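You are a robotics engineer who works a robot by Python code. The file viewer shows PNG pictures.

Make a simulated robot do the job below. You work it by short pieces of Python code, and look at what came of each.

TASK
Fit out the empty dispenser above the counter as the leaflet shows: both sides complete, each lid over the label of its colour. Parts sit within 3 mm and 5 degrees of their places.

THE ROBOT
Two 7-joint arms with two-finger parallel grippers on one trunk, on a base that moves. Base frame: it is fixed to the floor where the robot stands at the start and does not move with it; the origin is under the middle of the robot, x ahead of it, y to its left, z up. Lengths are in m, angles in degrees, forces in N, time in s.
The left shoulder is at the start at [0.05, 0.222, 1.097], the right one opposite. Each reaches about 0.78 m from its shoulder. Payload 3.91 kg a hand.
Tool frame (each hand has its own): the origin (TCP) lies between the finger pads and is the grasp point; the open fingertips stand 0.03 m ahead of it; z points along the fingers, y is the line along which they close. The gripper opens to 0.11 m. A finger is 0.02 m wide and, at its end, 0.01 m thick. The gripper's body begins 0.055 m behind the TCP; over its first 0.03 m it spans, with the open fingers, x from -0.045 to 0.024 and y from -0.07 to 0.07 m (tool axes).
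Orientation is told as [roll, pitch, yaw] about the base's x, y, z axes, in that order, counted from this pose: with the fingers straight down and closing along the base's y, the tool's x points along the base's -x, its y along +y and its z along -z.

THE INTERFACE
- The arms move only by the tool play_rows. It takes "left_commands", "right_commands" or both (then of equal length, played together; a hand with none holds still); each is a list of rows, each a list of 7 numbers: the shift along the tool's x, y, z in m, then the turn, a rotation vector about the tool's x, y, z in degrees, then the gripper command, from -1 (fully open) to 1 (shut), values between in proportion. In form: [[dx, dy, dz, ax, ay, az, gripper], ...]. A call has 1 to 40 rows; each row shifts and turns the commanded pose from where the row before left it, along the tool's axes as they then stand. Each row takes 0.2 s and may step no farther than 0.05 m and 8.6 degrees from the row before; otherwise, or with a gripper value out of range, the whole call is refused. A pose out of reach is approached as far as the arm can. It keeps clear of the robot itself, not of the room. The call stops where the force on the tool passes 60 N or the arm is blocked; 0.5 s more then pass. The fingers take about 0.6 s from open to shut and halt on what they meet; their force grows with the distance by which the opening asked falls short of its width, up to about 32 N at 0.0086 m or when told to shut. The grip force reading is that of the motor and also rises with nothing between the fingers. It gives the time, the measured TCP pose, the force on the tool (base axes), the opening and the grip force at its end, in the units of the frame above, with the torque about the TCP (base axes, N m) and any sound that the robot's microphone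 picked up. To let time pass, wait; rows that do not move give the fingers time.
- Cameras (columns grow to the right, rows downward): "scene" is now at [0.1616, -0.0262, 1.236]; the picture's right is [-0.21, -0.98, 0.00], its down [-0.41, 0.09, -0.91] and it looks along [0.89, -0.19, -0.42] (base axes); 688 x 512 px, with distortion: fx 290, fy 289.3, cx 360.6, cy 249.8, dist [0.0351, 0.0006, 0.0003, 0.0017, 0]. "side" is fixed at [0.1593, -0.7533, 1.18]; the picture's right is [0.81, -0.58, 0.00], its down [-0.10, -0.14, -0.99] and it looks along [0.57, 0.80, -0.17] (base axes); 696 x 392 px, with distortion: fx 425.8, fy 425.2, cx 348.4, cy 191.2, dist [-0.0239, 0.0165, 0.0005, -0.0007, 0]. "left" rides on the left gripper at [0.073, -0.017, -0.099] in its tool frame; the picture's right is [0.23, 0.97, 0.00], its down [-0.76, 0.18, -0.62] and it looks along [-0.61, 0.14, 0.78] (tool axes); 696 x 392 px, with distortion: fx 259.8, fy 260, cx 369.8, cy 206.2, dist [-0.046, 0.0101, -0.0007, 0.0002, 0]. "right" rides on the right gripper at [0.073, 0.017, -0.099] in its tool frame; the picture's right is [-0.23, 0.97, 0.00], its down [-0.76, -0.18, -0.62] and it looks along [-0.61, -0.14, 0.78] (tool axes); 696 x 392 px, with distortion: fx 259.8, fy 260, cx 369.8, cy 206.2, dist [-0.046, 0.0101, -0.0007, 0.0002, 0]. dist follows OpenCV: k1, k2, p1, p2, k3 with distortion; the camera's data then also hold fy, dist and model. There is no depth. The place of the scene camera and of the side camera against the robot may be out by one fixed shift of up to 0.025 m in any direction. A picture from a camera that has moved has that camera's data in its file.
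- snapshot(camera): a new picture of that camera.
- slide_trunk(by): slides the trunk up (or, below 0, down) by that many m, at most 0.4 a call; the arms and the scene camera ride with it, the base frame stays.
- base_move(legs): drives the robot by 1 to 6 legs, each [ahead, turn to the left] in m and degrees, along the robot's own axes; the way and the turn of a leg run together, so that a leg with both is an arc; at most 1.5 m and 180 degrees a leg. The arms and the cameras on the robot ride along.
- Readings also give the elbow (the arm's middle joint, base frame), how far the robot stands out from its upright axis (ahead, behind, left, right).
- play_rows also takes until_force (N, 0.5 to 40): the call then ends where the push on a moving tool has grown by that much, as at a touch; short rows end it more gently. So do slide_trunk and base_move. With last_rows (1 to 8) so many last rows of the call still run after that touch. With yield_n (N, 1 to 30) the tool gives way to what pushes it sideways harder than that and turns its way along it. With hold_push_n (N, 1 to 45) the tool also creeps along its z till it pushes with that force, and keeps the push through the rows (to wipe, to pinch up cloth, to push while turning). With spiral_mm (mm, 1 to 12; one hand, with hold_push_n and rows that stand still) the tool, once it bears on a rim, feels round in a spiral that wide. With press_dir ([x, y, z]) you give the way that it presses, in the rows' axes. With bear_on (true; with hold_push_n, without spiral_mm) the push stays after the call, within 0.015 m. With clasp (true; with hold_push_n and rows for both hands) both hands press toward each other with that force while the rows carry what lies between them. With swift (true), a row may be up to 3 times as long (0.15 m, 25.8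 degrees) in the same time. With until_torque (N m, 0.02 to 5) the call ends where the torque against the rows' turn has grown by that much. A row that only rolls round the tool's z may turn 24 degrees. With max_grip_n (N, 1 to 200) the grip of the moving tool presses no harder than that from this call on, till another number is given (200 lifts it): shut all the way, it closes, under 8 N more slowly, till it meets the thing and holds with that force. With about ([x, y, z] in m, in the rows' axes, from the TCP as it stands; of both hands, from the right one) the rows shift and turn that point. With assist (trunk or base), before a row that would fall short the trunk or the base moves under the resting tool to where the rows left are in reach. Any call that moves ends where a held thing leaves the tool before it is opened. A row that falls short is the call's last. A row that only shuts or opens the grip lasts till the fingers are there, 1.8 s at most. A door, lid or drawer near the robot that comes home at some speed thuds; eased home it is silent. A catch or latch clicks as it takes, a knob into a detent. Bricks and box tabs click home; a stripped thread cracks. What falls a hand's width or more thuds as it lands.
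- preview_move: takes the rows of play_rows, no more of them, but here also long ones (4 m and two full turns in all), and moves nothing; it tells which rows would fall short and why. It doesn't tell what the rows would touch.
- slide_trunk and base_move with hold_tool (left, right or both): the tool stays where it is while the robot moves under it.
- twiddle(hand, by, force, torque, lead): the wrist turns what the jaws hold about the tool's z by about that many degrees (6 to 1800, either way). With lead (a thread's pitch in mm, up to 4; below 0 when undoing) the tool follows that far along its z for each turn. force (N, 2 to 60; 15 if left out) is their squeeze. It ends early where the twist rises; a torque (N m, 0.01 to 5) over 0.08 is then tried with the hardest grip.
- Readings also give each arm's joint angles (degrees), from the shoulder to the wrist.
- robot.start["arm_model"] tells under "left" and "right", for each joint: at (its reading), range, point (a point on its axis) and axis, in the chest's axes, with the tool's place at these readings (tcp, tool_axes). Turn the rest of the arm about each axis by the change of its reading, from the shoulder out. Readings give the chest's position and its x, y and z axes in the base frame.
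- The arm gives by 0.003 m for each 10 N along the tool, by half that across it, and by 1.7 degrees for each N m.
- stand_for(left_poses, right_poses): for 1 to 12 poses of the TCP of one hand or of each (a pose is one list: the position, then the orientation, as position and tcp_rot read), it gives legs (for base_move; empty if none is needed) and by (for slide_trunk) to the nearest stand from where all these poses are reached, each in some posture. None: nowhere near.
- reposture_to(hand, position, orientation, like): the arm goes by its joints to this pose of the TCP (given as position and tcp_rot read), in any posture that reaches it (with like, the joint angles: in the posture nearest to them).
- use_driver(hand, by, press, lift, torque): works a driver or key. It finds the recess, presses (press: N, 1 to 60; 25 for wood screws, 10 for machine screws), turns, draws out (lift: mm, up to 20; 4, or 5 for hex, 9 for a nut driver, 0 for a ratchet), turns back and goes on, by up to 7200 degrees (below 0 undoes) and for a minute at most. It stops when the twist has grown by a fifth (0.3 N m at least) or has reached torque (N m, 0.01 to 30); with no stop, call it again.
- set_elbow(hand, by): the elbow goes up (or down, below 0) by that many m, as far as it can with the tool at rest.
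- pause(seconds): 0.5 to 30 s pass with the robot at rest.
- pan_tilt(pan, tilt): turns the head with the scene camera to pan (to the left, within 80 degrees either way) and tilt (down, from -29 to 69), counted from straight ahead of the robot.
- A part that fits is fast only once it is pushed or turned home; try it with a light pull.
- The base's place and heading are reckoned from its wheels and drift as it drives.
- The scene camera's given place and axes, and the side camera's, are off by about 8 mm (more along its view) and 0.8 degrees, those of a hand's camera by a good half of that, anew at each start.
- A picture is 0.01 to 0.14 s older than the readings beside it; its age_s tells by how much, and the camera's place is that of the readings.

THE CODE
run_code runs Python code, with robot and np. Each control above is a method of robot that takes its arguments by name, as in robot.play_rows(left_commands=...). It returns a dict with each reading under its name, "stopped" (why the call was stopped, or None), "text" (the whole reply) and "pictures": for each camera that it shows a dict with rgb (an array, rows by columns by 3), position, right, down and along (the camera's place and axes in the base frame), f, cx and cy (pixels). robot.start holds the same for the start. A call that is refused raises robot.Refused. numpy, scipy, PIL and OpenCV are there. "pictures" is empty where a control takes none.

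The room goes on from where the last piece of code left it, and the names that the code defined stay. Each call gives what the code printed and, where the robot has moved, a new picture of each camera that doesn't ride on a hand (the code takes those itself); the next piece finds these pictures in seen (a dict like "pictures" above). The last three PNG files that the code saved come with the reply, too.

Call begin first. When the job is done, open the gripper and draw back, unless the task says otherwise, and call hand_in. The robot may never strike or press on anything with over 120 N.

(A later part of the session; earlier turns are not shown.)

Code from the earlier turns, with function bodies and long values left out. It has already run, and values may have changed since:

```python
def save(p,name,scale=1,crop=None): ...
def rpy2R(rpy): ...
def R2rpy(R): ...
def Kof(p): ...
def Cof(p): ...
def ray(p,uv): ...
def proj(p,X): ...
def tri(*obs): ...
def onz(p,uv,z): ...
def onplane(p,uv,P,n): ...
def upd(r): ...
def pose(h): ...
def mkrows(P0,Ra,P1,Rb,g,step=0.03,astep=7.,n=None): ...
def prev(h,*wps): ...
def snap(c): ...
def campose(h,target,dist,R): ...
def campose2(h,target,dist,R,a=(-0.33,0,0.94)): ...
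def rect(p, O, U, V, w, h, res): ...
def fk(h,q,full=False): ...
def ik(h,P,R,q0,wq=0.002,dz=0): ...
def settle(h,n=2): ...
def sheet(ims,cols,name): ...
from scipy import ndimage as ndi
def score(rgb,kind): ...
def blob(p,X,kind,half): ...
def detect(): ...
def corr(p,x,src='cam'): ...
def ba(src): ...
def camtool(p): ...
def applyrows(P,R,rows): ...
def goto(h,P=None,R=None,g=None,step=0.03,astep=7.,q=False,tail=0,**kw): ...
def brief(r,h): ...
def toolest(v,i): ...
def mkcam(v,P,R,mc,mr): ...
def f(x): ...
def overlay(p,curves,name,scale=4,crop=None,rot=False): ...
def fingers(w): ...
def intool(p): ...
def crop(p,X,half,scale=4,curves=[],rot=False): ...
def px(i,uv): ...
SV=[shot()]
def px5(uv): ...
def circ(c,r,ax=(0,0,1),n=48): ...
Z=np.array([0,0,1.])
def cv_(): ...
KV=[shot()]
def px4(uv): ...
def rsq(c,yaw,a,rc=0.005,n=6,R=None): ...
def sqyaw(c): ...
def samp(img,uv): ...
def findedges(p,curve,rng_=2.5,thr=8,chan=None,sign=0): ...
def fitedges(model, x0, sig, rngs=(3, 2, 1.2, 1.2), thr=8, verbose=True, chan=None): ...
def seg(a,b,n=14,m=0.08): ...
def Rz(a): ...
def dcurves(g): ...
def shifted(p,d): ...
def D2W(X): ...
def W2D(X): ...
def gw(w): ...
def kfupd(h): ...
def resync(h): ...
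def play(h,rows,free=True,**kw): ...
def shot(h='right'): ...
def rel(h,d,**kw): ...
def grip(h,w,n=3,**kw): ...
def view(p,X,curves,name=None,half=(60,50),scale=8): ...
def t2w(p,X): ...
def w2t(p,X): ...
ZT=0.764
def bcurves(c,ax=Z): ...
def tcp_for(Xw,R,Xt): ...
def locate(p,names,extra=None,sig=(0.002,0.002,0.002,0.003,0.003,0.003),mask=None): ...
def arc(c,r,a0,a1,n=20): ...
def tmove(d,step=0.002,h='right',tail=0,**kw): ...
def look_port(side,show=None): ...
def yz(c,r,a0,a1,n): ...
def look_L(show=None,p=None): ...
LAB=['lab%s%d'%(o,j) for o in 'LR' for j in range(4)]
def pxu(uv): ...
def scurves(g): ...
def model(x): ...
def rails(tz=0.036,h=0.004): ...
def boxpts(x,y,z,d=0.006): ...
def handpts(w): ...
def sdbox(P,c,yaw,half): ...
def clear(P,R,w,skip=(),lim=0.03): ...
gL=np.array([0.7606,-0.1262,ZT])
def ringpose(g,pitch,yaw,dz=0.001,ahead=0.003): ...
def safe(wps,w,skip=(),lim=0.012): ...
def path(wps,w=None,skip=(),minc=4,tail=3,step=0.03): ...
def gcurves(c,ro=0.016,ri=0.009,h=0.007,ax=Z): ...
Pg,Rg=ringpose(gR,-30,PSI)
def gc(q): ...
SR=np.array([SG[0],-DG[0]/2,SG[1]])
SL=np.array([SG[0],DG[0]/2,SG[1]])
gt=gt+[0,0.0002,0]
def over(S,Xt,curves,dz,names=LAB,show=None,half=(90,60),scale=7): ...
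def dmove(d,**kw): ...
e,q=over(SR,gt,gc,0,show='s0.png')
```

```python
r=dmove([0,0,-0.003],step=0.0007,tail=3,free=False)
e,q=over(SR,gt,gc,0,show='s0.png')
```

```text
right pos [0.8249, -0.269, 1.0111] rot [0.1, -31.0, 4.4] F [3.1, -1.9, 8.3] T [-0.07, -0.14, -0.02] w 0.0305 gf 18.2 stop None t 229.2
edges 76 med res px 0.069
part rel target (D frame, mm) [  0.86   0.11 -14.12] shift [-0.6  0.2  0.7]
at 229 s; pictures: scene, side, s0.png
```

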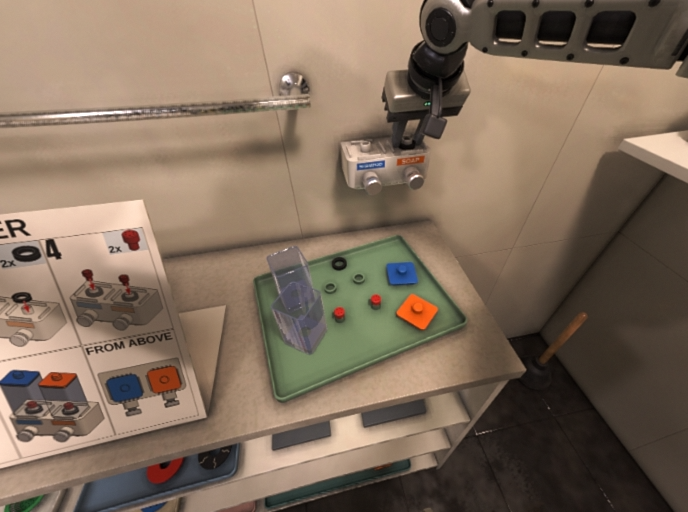

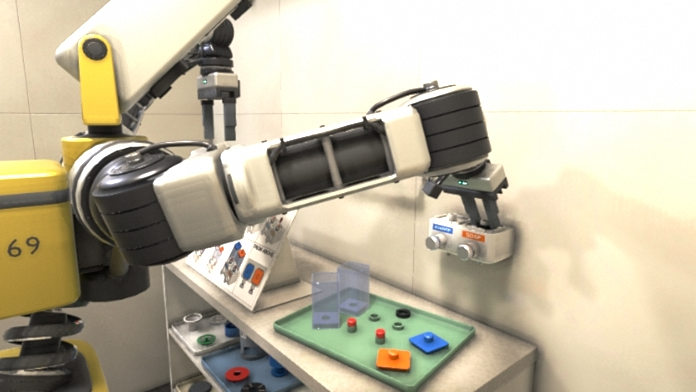

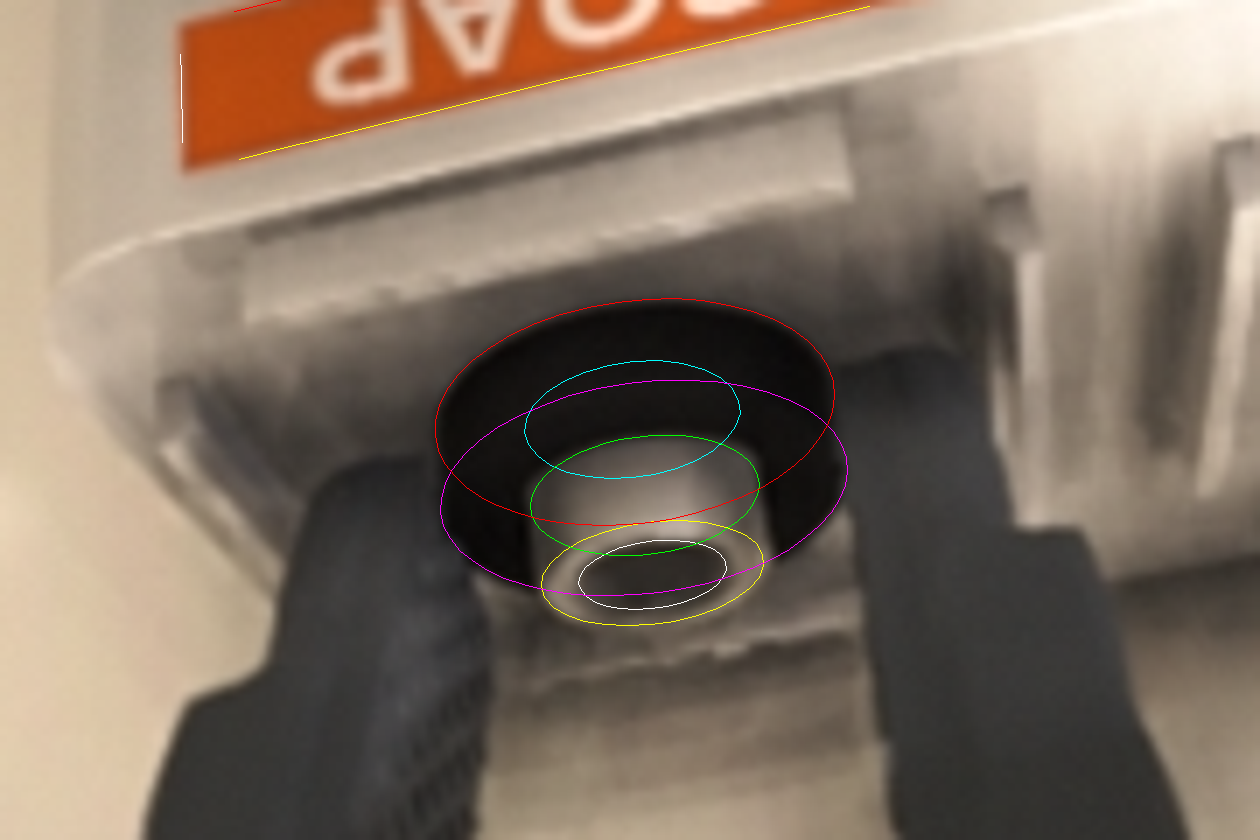

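```python
r=dmove([0,0,0.0065],step=0.0015,tail=2,free=False)
grip('right',0.0355,4,max_grip_n=200)
dmove([0,0,0.022],step=0.004,tail=2,free=False);resync('right')
dmove([-0.03,0.01,0.015],step=0.01,tail=3)
p=shot();q=locate(p,LAB)
view(q,D2W([0.045,0,0.04]),[D2W(c) for c in gcurves(SR-0.0139*Z)],'s0.png',(110,60),6)
```

```text
right pos [0.8252, -0.269, 1.0113] rot [0.2, -30.5, 4.6] F [2.6, -1.4, -0.8] T [-0.02, -0.09, -0.01] w 0.0305 gf 18.1 stop None t 230.7
right pos [0.8241, -0.2683, 1.0125] rot [0.2, -30.0, 4.4] F [0.0, 0.0, -0.7] T [0.01, -0.01, 0.0] w 0.0353 gf 0.0 stop None t 231.9
right pos [0.8225, -0.2687, 1.0333] rot [0.2, -30.0, 4.4] F [0.1, 1.0, 0.4] T [-0.01, 0.01, -0.02] w 0.0353 gf 0.1 stop None t 233.6
right pos [0.7942, -0.2614, 1.0492] rot [0.2, -30.0, 4.4] F [-0.2, -0.4, 0.2] T [0.01, 0.0, -0.02] w 0.0353 gf 0.0 stop None t 235.1
edges 76 med res px 0.052
at 235 s; pictures: scene, side, s0.png
```

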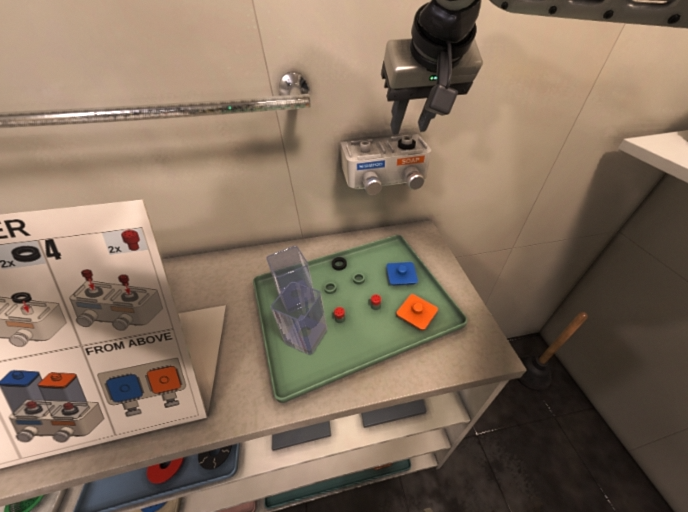

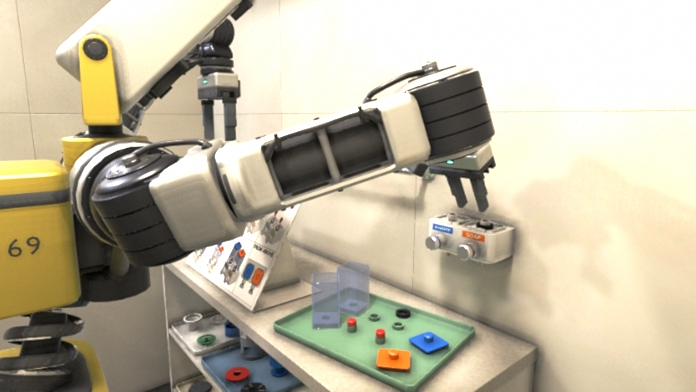

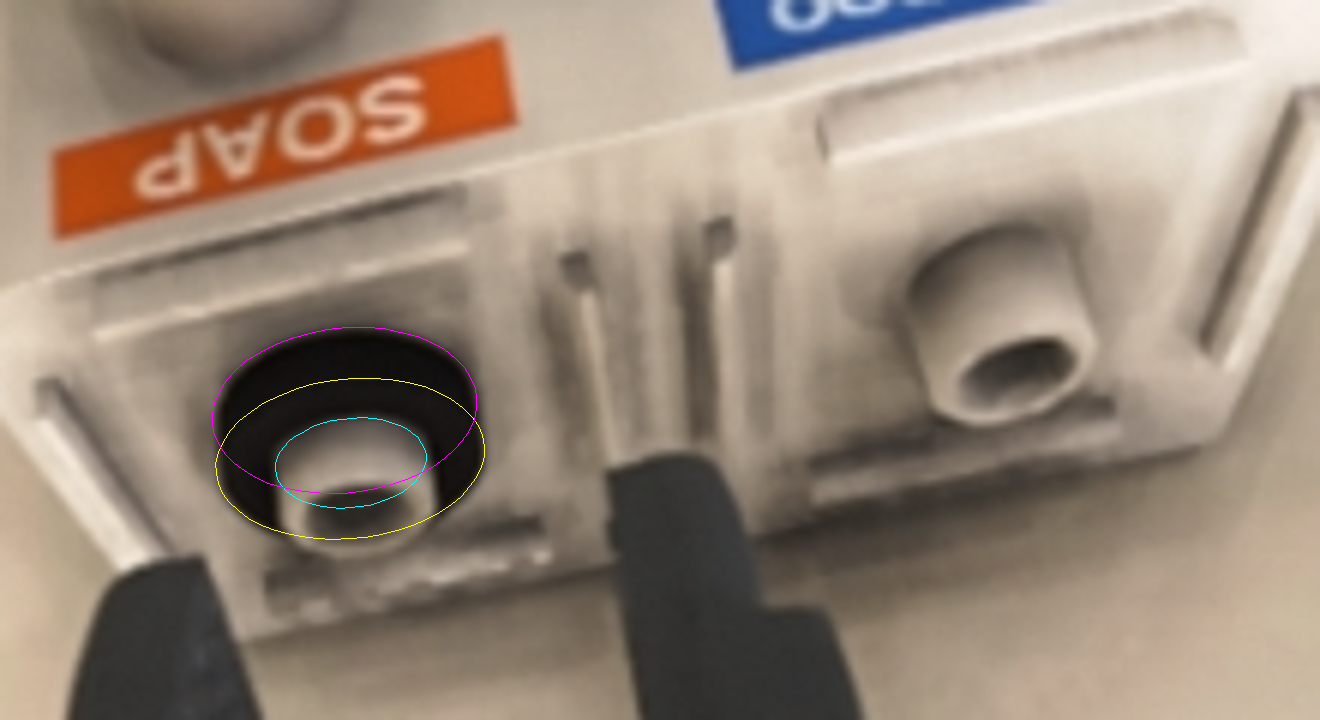

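```python
for pitch in(-25,-30,-35):
    for yaw in(10,15,20,25):
        print(pitch,yaw,clear(*ringpose(gL,pitch,yaw),0.04,('tray',)))
# far rim outer top edge, from several views
for z in(0.774,0.778,0.782):
    print(z)
    for v,f_,a_,b_ in[(KV[0],px4,(400,893),(600,828)),(KV[1],px4,(100,694),(500,706)),(KV[2],px4,(100,435),(400,660)),(SV[1],px5,(500,785),(1100,632)),(SV[2],px5,(600,1075),(1200,898))]:
        A_=onz(v,f_(a_),z);B_=onz(v,f_(b_),z);u=(B_-A_)/np.linalg.norm(B_-A_);n=np.array([u[1],-u[0],0])
        print('  ',round(np.degrees(np.arctan2(n[1],n[0])),1),round(float((A_-gL)@n),4),end='')
    print()
```

```text
-25 10 [(5, 'body', 'tankB'), (11, 'body', 'btnL'), (13, 'cam', 'tankA')]
-25 15 [(9, 'body', 'tankB'), (10, 'body', 'btnL'), (23, 'cam', 'tankA')]
-25 20 [(10, 'body', 'btnL'), (14, 'body', 'tankB'), (25, 'body', 'disp'), (29, 'wrist', 'btnL')]
-25 25 [(10, 'body', 'btnL'), (18, 'body', 'tankB'), (20, 'body', 'disp'), (24, 'wrist', 'btnL')]
-30 10 [(2, 'body', 'tankB'), (11, 'cam', 'tankA'), (21, 'body', 'btnL')]
-30 15 [(8, 'body', 'tankB'), (17, 'body', 'btnL'), (23, 'cam', 'tankA')]
-30 20 [(13, 'body', 'btnL'), (14, 'body', 'tankB')]
-30 25 [(12, 'body', 'btnL'), (18, 'body', 'tankB')]
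-35 10 [(2, 'body', 'tankB'), (11, 'cam', 'tankA'), (24, 'cam', 'vL'), (28, 'body', 'tankA'), (30, 'fing', 'tankB')]
-35 15 [(8, 'body', 'tankB'), (23, 'cam', 'tankA'), (27, 'cam', 'vL'), (29, 'body', 'btnL'), (30, 'body', 'tankA')]
-35 20 [(14, 'body', 'tankB'), (24, 'body', 'btnL')]
-35 25 [(18, 'body', 'tankB'), (19, 'body', 'btnL'), (26, 'cam', 'vR')]
0.774
   14.5 0.0266   16.5 0.0286   16.2 0.027   22.2 0.0196   14.6 0.0287
0.778
   14.5 0.0236   16.5 0.0226   16.2 0.0237   22.2 0.0093   14.6 0.0246
0.782
   14.5 0.0206   16.5 0.0167   16.2 0.0205   22.2 -0.001   14.6 0.0204
at 235 s; pictures: none, as the robot has not moved
```

```python
Pg,Rg2=ringpose(gL,-30,20)
path([([0.70,-0.22,1.04],Rg),([0.68,-0.19,0.89],Rg2),(Pg-0.035*Rg2[:,2]+[0,-0.004,0],Rg2)],0.041)
p=shot()
def fitring(p,g,sig=(0.002,0.002,0.0005)):
    yaw=np.degrees(np.arctan2(*(g-p['position'])[[1,0]]))
    def A(c,r,a0,a1): return arc(c,r,yaw+a0,yaw+a1,20)
    def model(x): return [(p,A(x[:3]+0.0068*Z,0.0157,-75,75)),(p,A(x[:3]+0.0003*Z,0.0157,105,255))]
    x=fitedges(model,g,sig,thr=4);return x
g2=fitring(p,gL);print(g2,g2-gL)
view(p,gL,gcurves(g2),'s0.png',(70,45),9)
```

```text
clearance<lim: {('body', 'btnL'): 12}
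right pos [0.7351, -0.1403, 0.8259] rot [0.2, -30.1, 20.3] F [-0.7, 0.2, -0.2] T [-0.02, 0.02, 0.0] w 0.0409 gf 0.0 stop None t 239.8
edges 38 med res px 0.249
[ 0.7555 -0.1276  0.7681] [-0.0051 -0.0014  0.0041]
at 240 s; pictures: scene, side, s0.png
```

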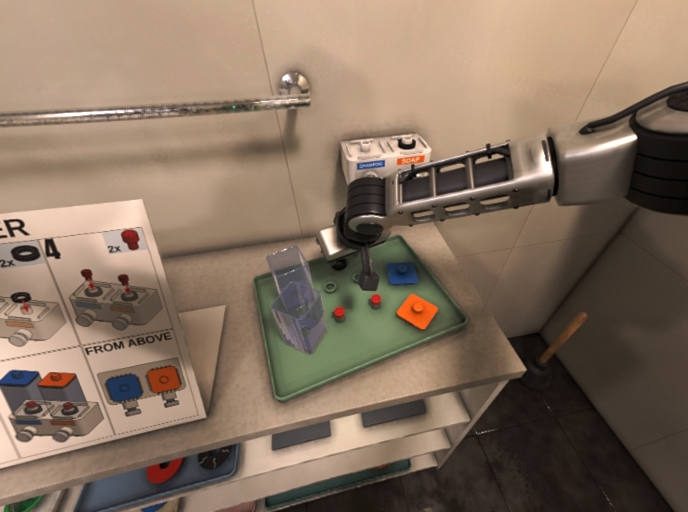

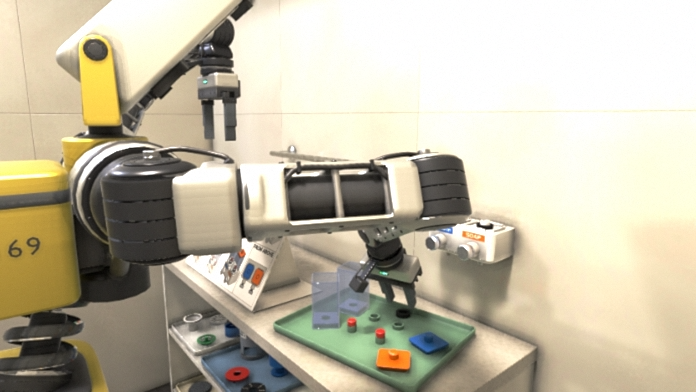

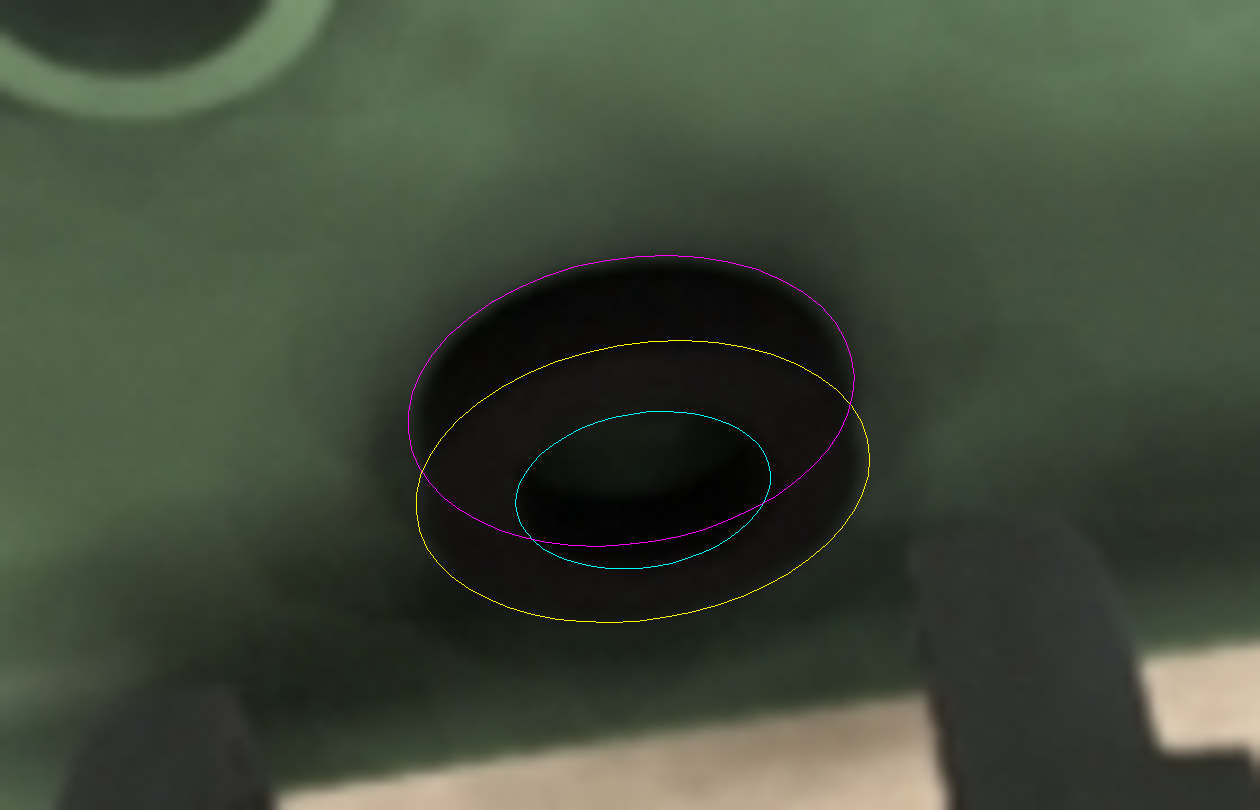

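```python
dv=g2-p['position'];gL2=p['position']+dv*(ZT-p['position'][2])/dv[2];print(gL2)
gL=(gL+gL2)/2
Pg,Rg2=ringpose(gL,-30,20)
goto('right',Pg+0.012*Z,Rg2,step=0.004,q=True,until_force=3)
r=goto('right',Pg-0.003*Z,step=0.0015,until_force=2.5)
print('expected touch z',Pg[2]-0.001)
rel('right',[0,0,0.0012],tail=2)
p0=shot();print(w2t(p0,gL))
view(p0,gL,gcurves(gL),'s0.png',(70,45),9)
```

```text
[ 0.7607 -0.1263  0.764 ]
right pos [0.7515, -0.1298, 0.7938] rot [0.2, -30.1, 20.3] F [0.0, -0.4, 0.4] T [-0.04, -0.03, 0.01] w 0.0409 gf 0.4 stop stopped in row 11 (right hand): the force on the tool changed by as much as was asked; the commanded pose now lies on the row's line, as far along as the tool got t 244.6
   > stopped in row 11 (right hand): the force on the tool changed by as much as was asked; the commanded pose now lies on the row's line, as far along as the tool got
expected touch z 0.7949807621135332
right pos [0.752, -0.1291, 0.7969] rot [0.2, -30.1, 20.3] F [0.5, 0.2, 0.7] T [0.01, 0.02, 0.03] w 0.0409 gf 0.1 stop None t 245.2
[ 0.008  -0.0003  0.0327]
at 245 s; pictures: scene, side, s0.png
```

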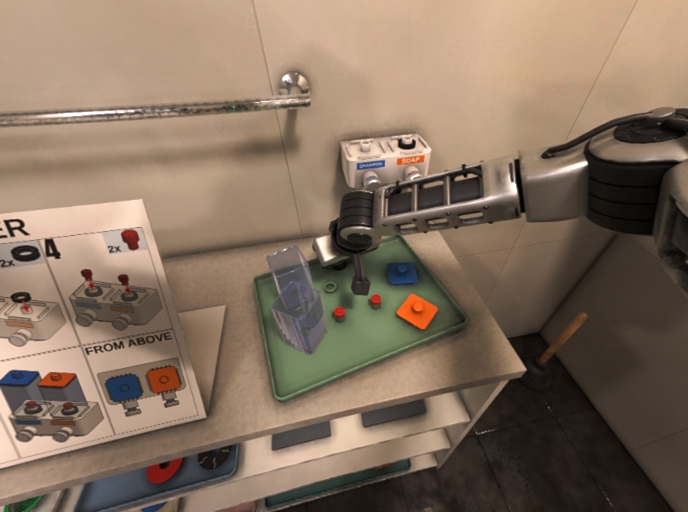

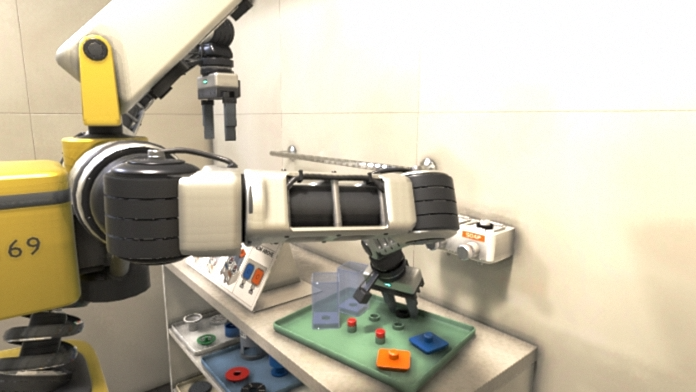

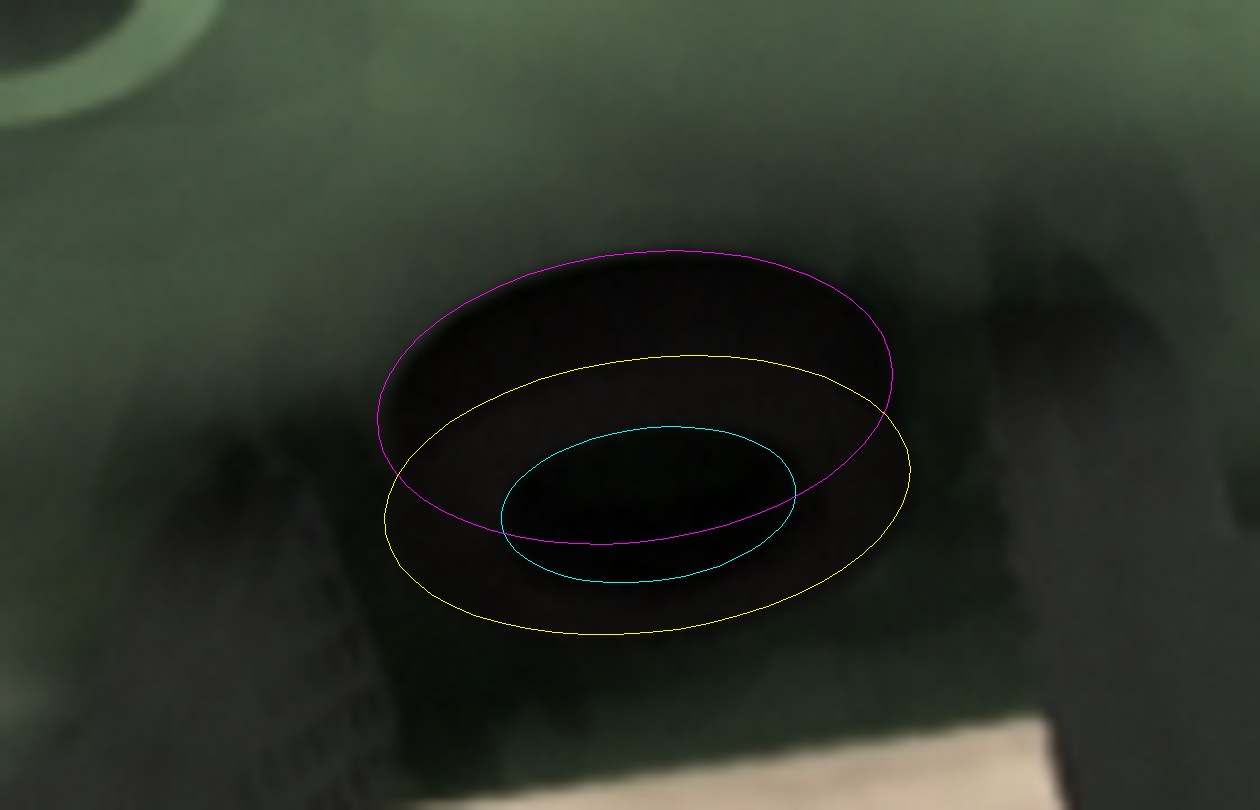

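```python
gt1=gt.copy()
grip('right',0.0,7,max_grip_n=20)
rel('right',[-0.003,-0.001,0.012],step=0.004,q=True)
path([(Pg-0.04*Rg2[:,2]+[0,-0.004,0.003],Rg2),([0.68,-0.19,0.89],Rg2),([0.69,-0.205,1.03],Rg)],step=0.02)
p=shot()
gt=w2t(p0,gL);gt[1]=gt1[1];ga=p0['tool'][1].T@Z;print(gt,gt1)
view(p,t2w(p,gt),gc(p),'s0.png',(50,40),10)
path([(tcp_for(D2W(SL+[-0.03,0,0.03]),Rg,gt),Rg),(tcp_for(D2W(SL+[0,0,0.012]),Rg,gt),Rg)],step=0.02)
e,q=over(SL,gt,gc,0,show='s1.png')
```

```text
right pos [0.7523, -0.1289, 0.7971] rot [0.1, -30.2, 19.9] F [0.1, 0.2, 0.3] T [0.02, 0.04, 0.01] w 0.03 gf 17.4 stop None t 247.2
clearance<lim: {('body', 'btnL'): 9}
right pos [0.6903, -0.204, 1.0296] rot [0.0, -29.8, 4.9] F [0.4, 0.0, -0.2] T [0.0, 0.0, -0.01] w 0.03 gf 18.2 stop None t 252.9
[0.008  0.0001 0.0327] [0.0073 0.0001 0.033 ]
clearance<lim: {}
right pos [0.819, -0.1951, 1.0398] rot [0.0, -29.8, 4.9] F [-0.1, -0.8, 0.0] T [0.01, 0.0, 0.0] w 0.03 gf 18.0 stop None t 255.6
edges 76 med res px 0.05
part rel target (D frame, mm) [ 0.46 -1.63 12.84] shift [ 0.4 -0.7  0.3]
at 256 s; pictures: scene, side, s0.png, s1.png
```

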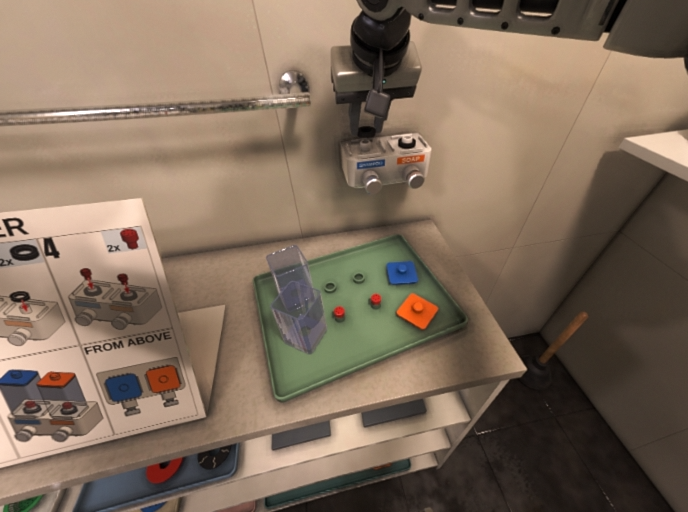

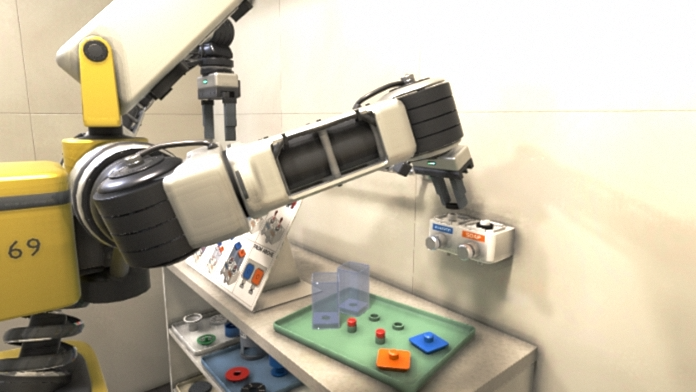

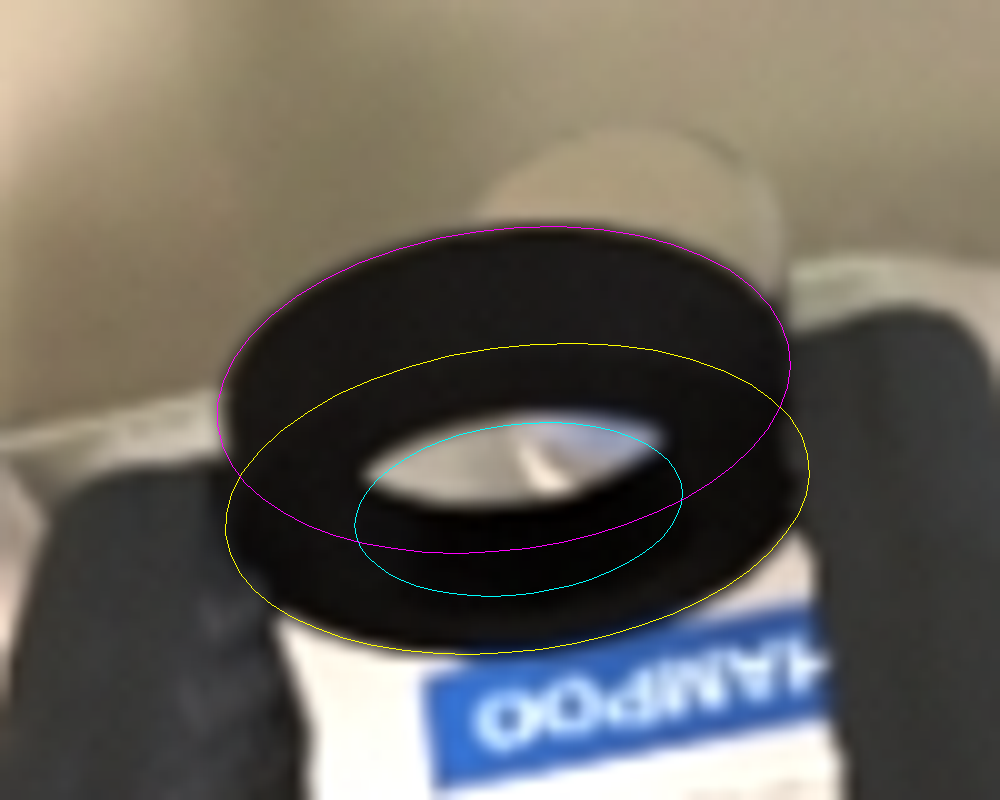

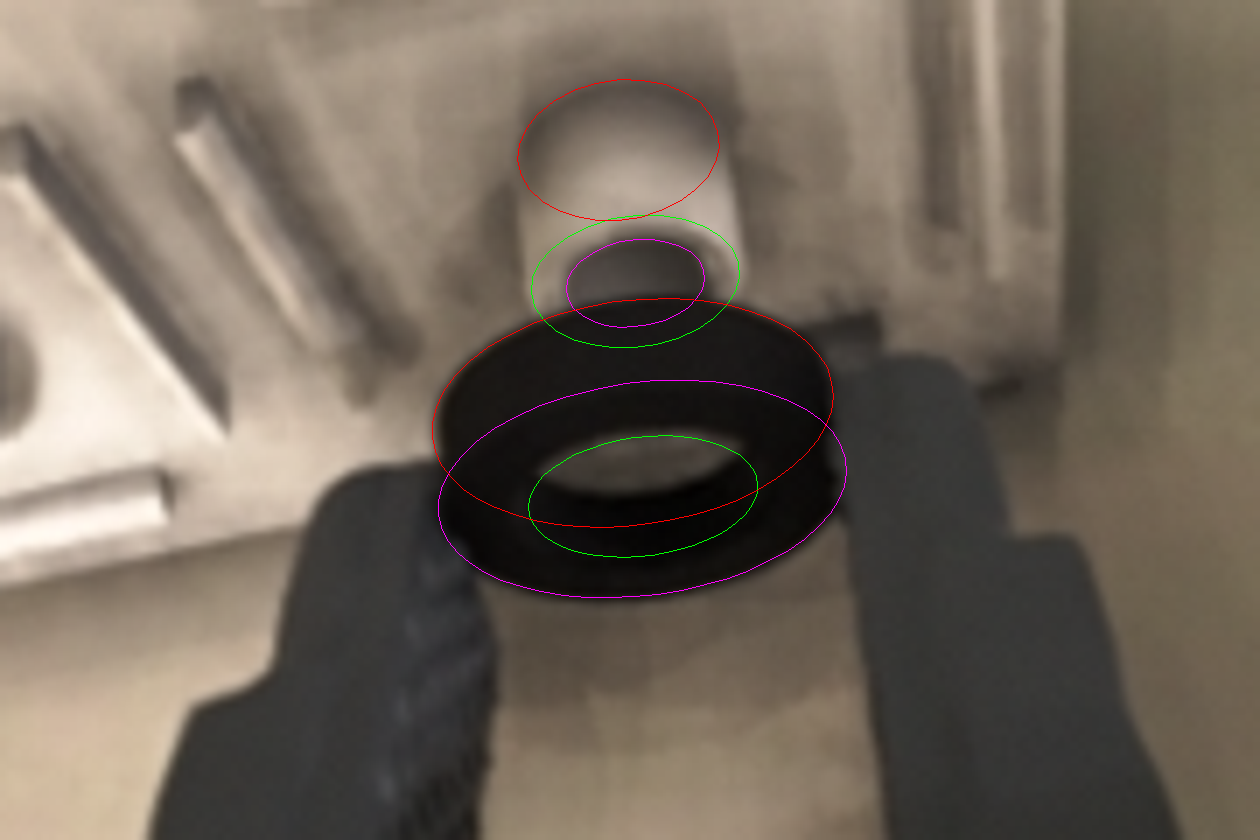

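```python
def servo(S,Xt,curves,aim,z,tol=0.0005,n=4,e=None,names=LAB):
    if e is None: e,q=over(S,Xt,curves,0,names)
    for i in range(n):
        d=np.array([aim[0]-e[0],aim[1]-e[1],z-e[2]])
        if np.hypot(d[0],d[1])<tol and abs(d[2])<0.0015:break
        if i: d*=0.7
        dmove(d,tail=3,q=True);e,q=over(S,Xt,curves,0,names)
    return e
e=servo(SL,gt,gc,(0.0006,0),0.002,e=e)
r=dmove([0,0,-e[2]-0.019],step=0.001,until_force=4)
e,q=over(SL,gt,gc,0,show='s0.png')
```

```text
edges 76 med res px 0.049
part rel target (D frame, mm) [0.57 0.37 1.45] shift [ 0.  -0.3  0.5]
right pos [0.8184, -0.1925, 1.0184] rot [0.0, -29.8, 4.9] F [0.4, -0.1, 0.6] T [-0.02, -0.02, -0.01] w 0.0298 gf 17.8 stop stopped in row 13 (right hand): the force on the tool changed by as much as was asked; the commanded pose now lies on the row's line, as far along as the tool got t 260.3
   > stopped in row 13 (right hand): the force on the tool changed by as much as was asked; the commanded pose now lies on the row's line, as far along as the tool got
edges 76 med res px 0.059
part rel target (D frame, mm) [ 0.69 -0.01 -8.9 ] shift [ 0.6 -0.9 -0.6]
at 260 s; pictures: scene, side, s0.png
```

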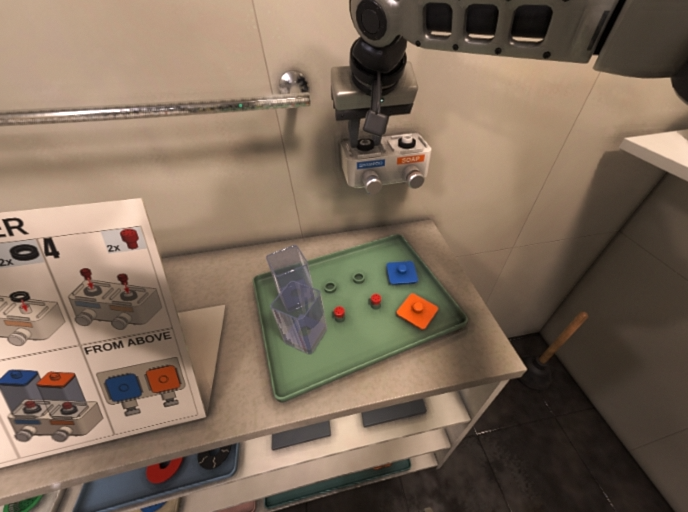

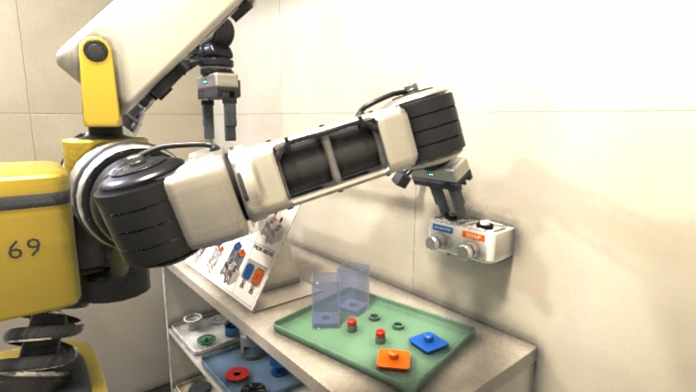

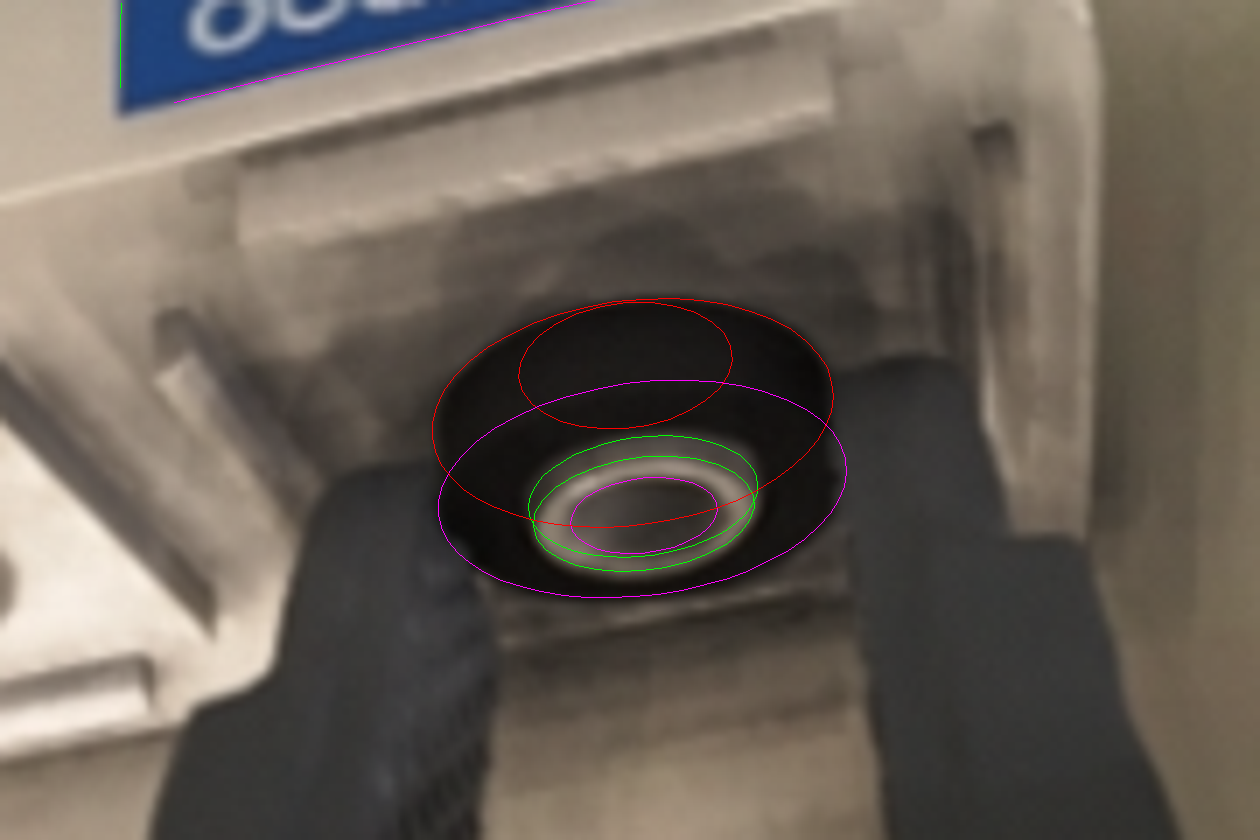

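```python
r=dmove([0,0,-0.013],step=0.001,tail=2,until_force=10,free=False)
e,q=over(SL,gt,gc,0,show='s0.png')
```

```text
right pos [0.818, -0.192, 1.0122] rot [0.2, -30.4, 4.7] F [0.3, -1.1, 2.7] T [-0.01, -0.01, -0.03] w 0.0298 gf 17.5 stop stopped in row 13 (right hand): the force on the tool changed by as much as was asked; the commanded pose now lies on the row's line, as far along as the tool got t 263.5
   > stopped in row 13 (right hand): the force on the tool changed by as much as was asked; the commanded pose now lies on the row's line, as far along as the tool got
edges 76 med res px 0.064
part rel target (D frame, mm) [  0.84  -0.03 -13.96] shift [ 0.5 -0.9  0. ]
at 263 s; pictures: scene, side, s0.png
```

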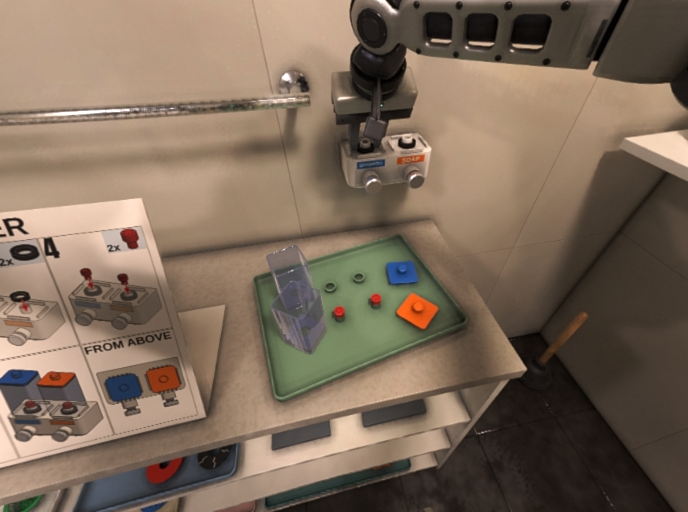

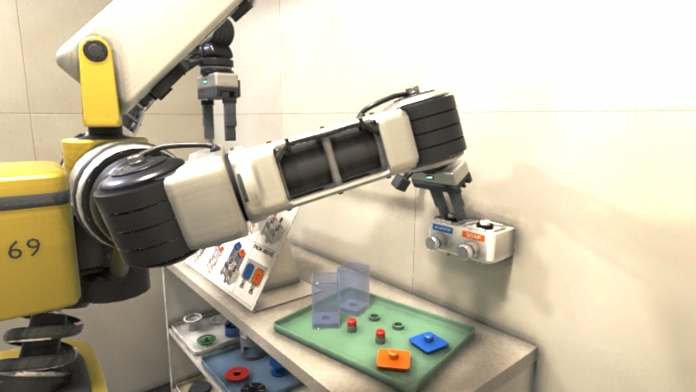

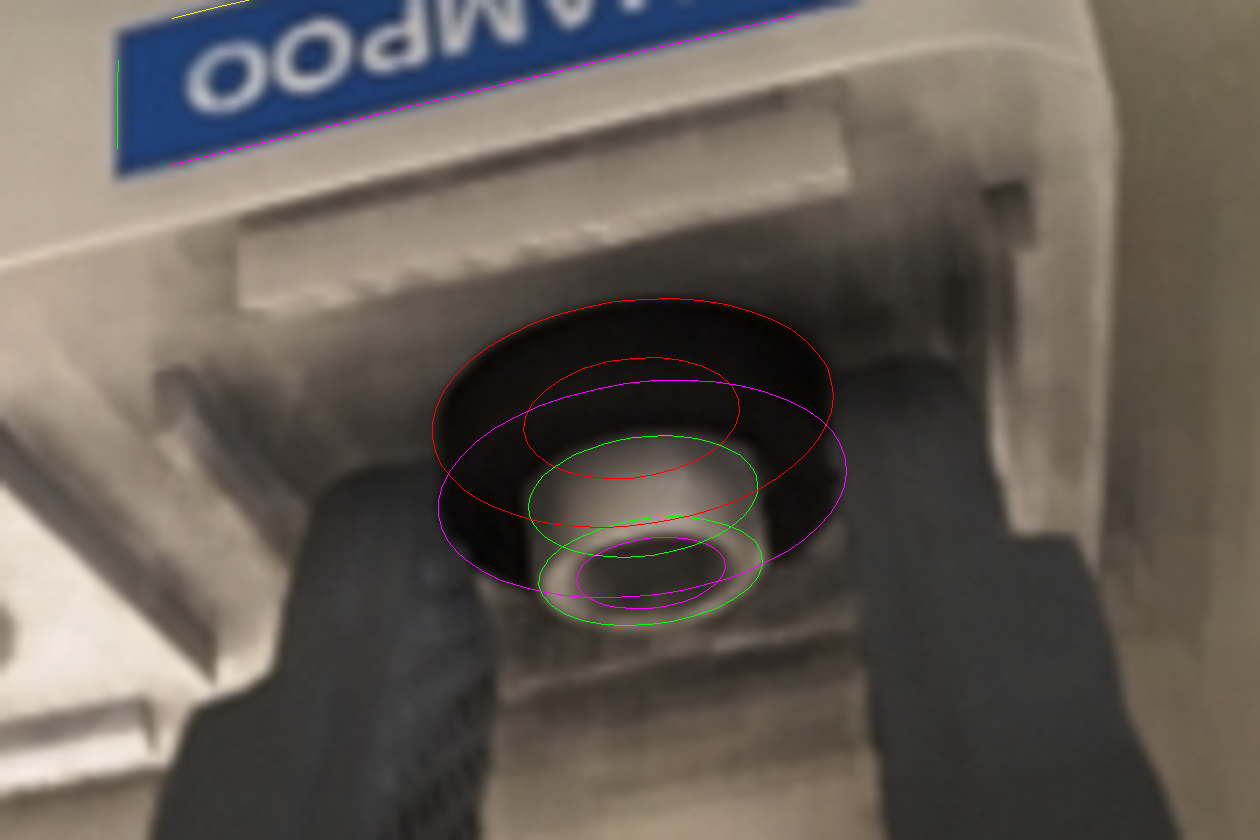

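```python
dmove([0,0,0.001],free=False,q=True)
grip('right',0.0355,4,max_grip_n=200)
dmove([0,0,0.022],step=0.004,tail=2,free=False);resync('right')
dmove([-0.03,-0.02,0.02],step=0.01,tail=3)
p=shot();q=locate(p,LAB)
view(q,D2W([0.045,0,0.04]),[D2W(c) for S in(SL,SR) for c in gcurves(S-0.0139*Z)],'s0.png',(110,60),6)
vR=np.array([0.6479,-0.1863,0.7874]);vL=np.array([0.6293,-0.1187,0.7874])
def valvepose(v,pitch,yaw):
    R=rpy2R([0,pitch,yaw]);return tcp_for(v-0.0095*Z-0.005*Rz(yaw)[:,0],R,[0.01,0,0.03]),R
for nm,v in(('vR',vR),('vL',vL)):
    for yaw in((5,20) if nm=='vR' else(30,45,60,75,90,105)):
        print(nm,yaw,clear(*valvepose(v,-20,yaw),0.03,('tray',nm)))
```

```text
right pos [0.8182, -0.192, 1.0123] rot [0.2, -29.8, 4.7] F [0.2, 0.3, -0.1] T [-0.03, -0.03, 0.01] w 0.0362 gf 0.0 stop None t 264.9
right pos [0.8168, -0.1922, 1.0352] rot [0.2, -30.0, 4.6] F [-0.2, 0.1, -0.4] T [0.0, 0.01, 0.02] w 0.0362 gf 0.0 stop None t 266.6
right pos [0.7894, -0.2163, 1.0554] rot [0.2, -30.0, 4.6] F [0.4, -0.4, -0.8] T [0.04, -0.03, 0.0] w 0.0362 gf 0.1 stop None t 268.3
edges 76 med res px 0.06
vR 5 [(18, 'fing', 'lidO'), (25, 'fing', 'lidB'), (30, 'fing', 'vL')]
vR 20 [(22, 'fing', 'lidO'), (26, 'fing', 'lidB')]
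vL 30 [(-6, 'fing', 'tankA'), (-1, 'body', 'tankA'), (26, 'fing', 'vR')]
vL 45 [(-1, 'fing', 'tankA'), (4, 'body', 'tankA'), (28, 'fing', 'vR')]
vL 60 [(-1, 'fing', 'tankA'), (10, 'body', 'tankA')]
vL 75 [(4, 'fing', 'tankA'), (12, 'body', 'tankA')]
vL 90 [(8, 'fing', 'tankA'), (13, 'body', 'tankA'), (28, 'body', 'tankB')]
vL 105 [(13, 'fing', 'tankA'), (14, 'body', 'tankA'), (17, 'body', 'tankB')]
at 268 s; pictures: scene, side, s0.png
```

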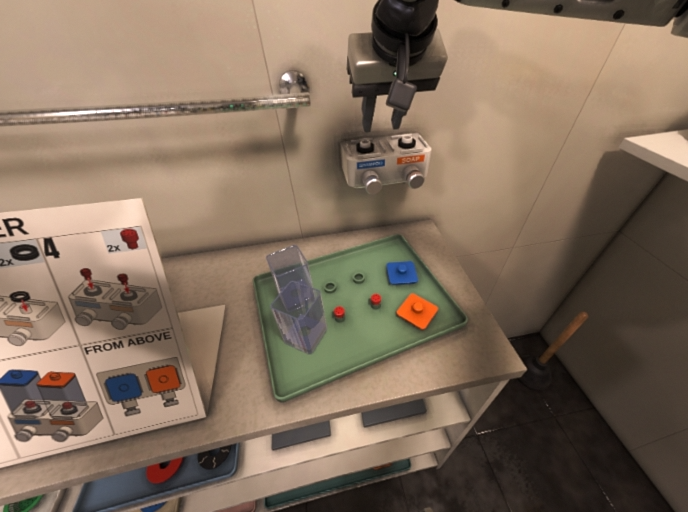

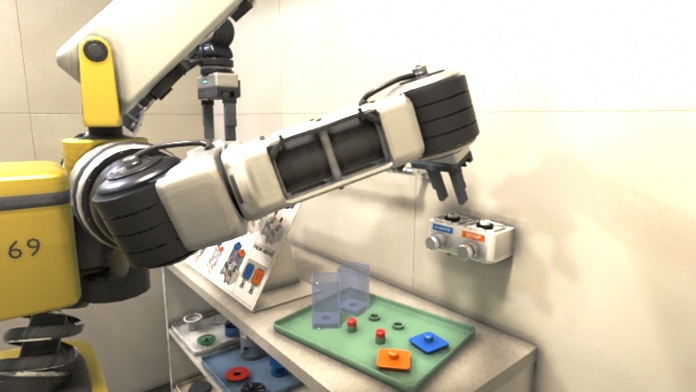

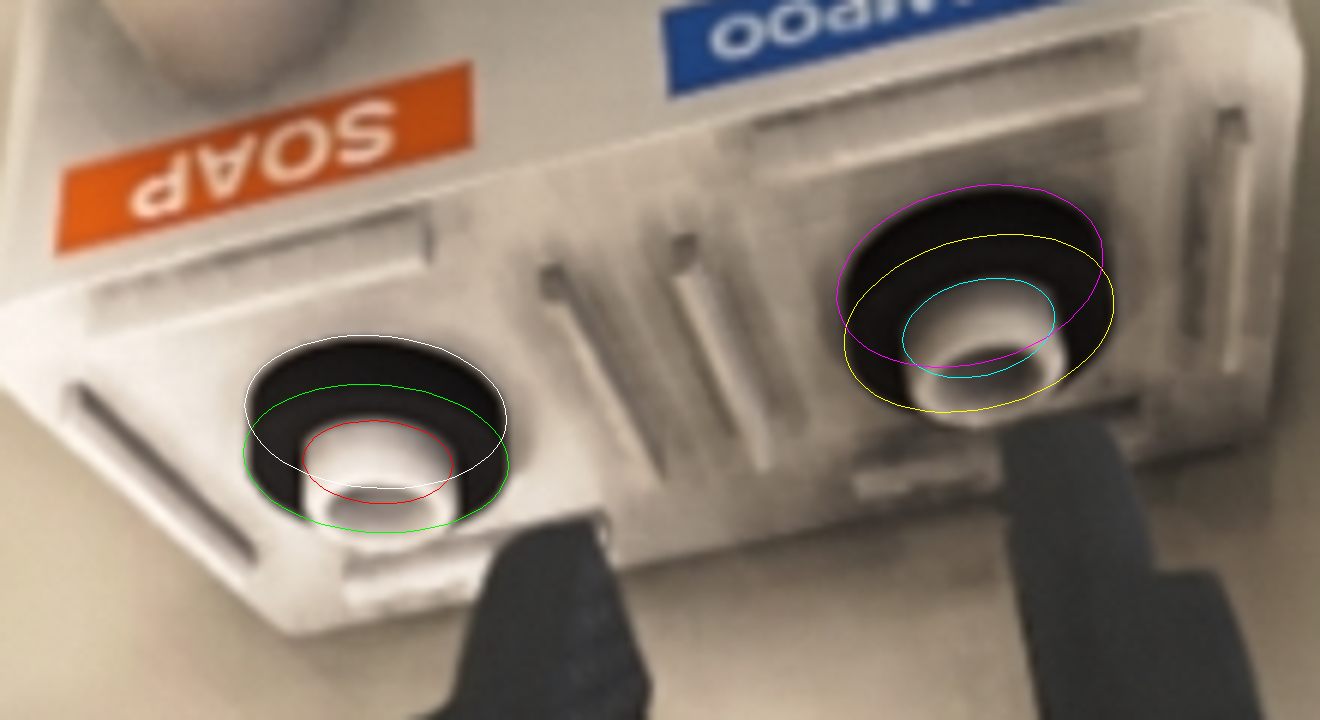

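```python
Pv,Rv=valvepose(vR,-20,15)
path([([0.69,-0.22,1.04],Rg),([0.62,-0.2,0.90],Rv),(Pv+0.025*Z,Rv)],0.03)
def vcurves(c,ax=Z): return [circ(c,0.008,ax),circ(c-0.001*ax,0.009,ax),circ(c-0.01*ax,0.009,ax),circ(c-0.021*ax,0.0053,ax)]
def dots(p,c,ax=Z):
    # centre of the six dark dots on the valve's top, on the plane through c
    res=0.0001;h=0.0072;u=np.cross(ax,[0,1,0]);u/=np.linalg.norm(u);w=np.cross(ax,u)
    im=rect(p,c-h*u-h*w,u,w,2*h,2*h,res)[...,0].astype(float)
    dk=ndi.gaussian_filter(im,16)-ndi.gaussian_filter(im,5)
    yy,xx=np.mgrid[:dk.shape[0],:dk.shape[1]];dk[np.hypot(xx-72,yy-72)>69]=0
    mx=(dk==ndi.maximum_filter(dk,25))&(dk>0);ys,xs=np.nonzero(mx);o=np.argsort(-dk[ys,xs])[:6]
    P=np.c_[xs[o],ys[o]]*res-h;m=P.mean(0)
    print('dot radii',(np.linalg.norm(P-m,axis=1)*1000).round(1))
    return c+m[0]*u+m[1]*w
p=shot();v2=dots(p,vR);print(v2-vR)
view(p,vR,vcurves(v2),'s0.png',(60,45),9)
```

```text
clearance<lim: {}
right pos [0.6432, -0.1876, 0.8355] rot [0.0, -19.9, 14.9] F [-0.3, -0.1, -0.2] T [0.01, 0.0, -0.03] w 0.0301 gf 0.1 stop None t 272.7
dot radii [5.  4.9 4.9 5.  5.  5. ]
[-0.0004  0.0008  0.    ]
at 273 s; pictures: scene, side, s0.png
```

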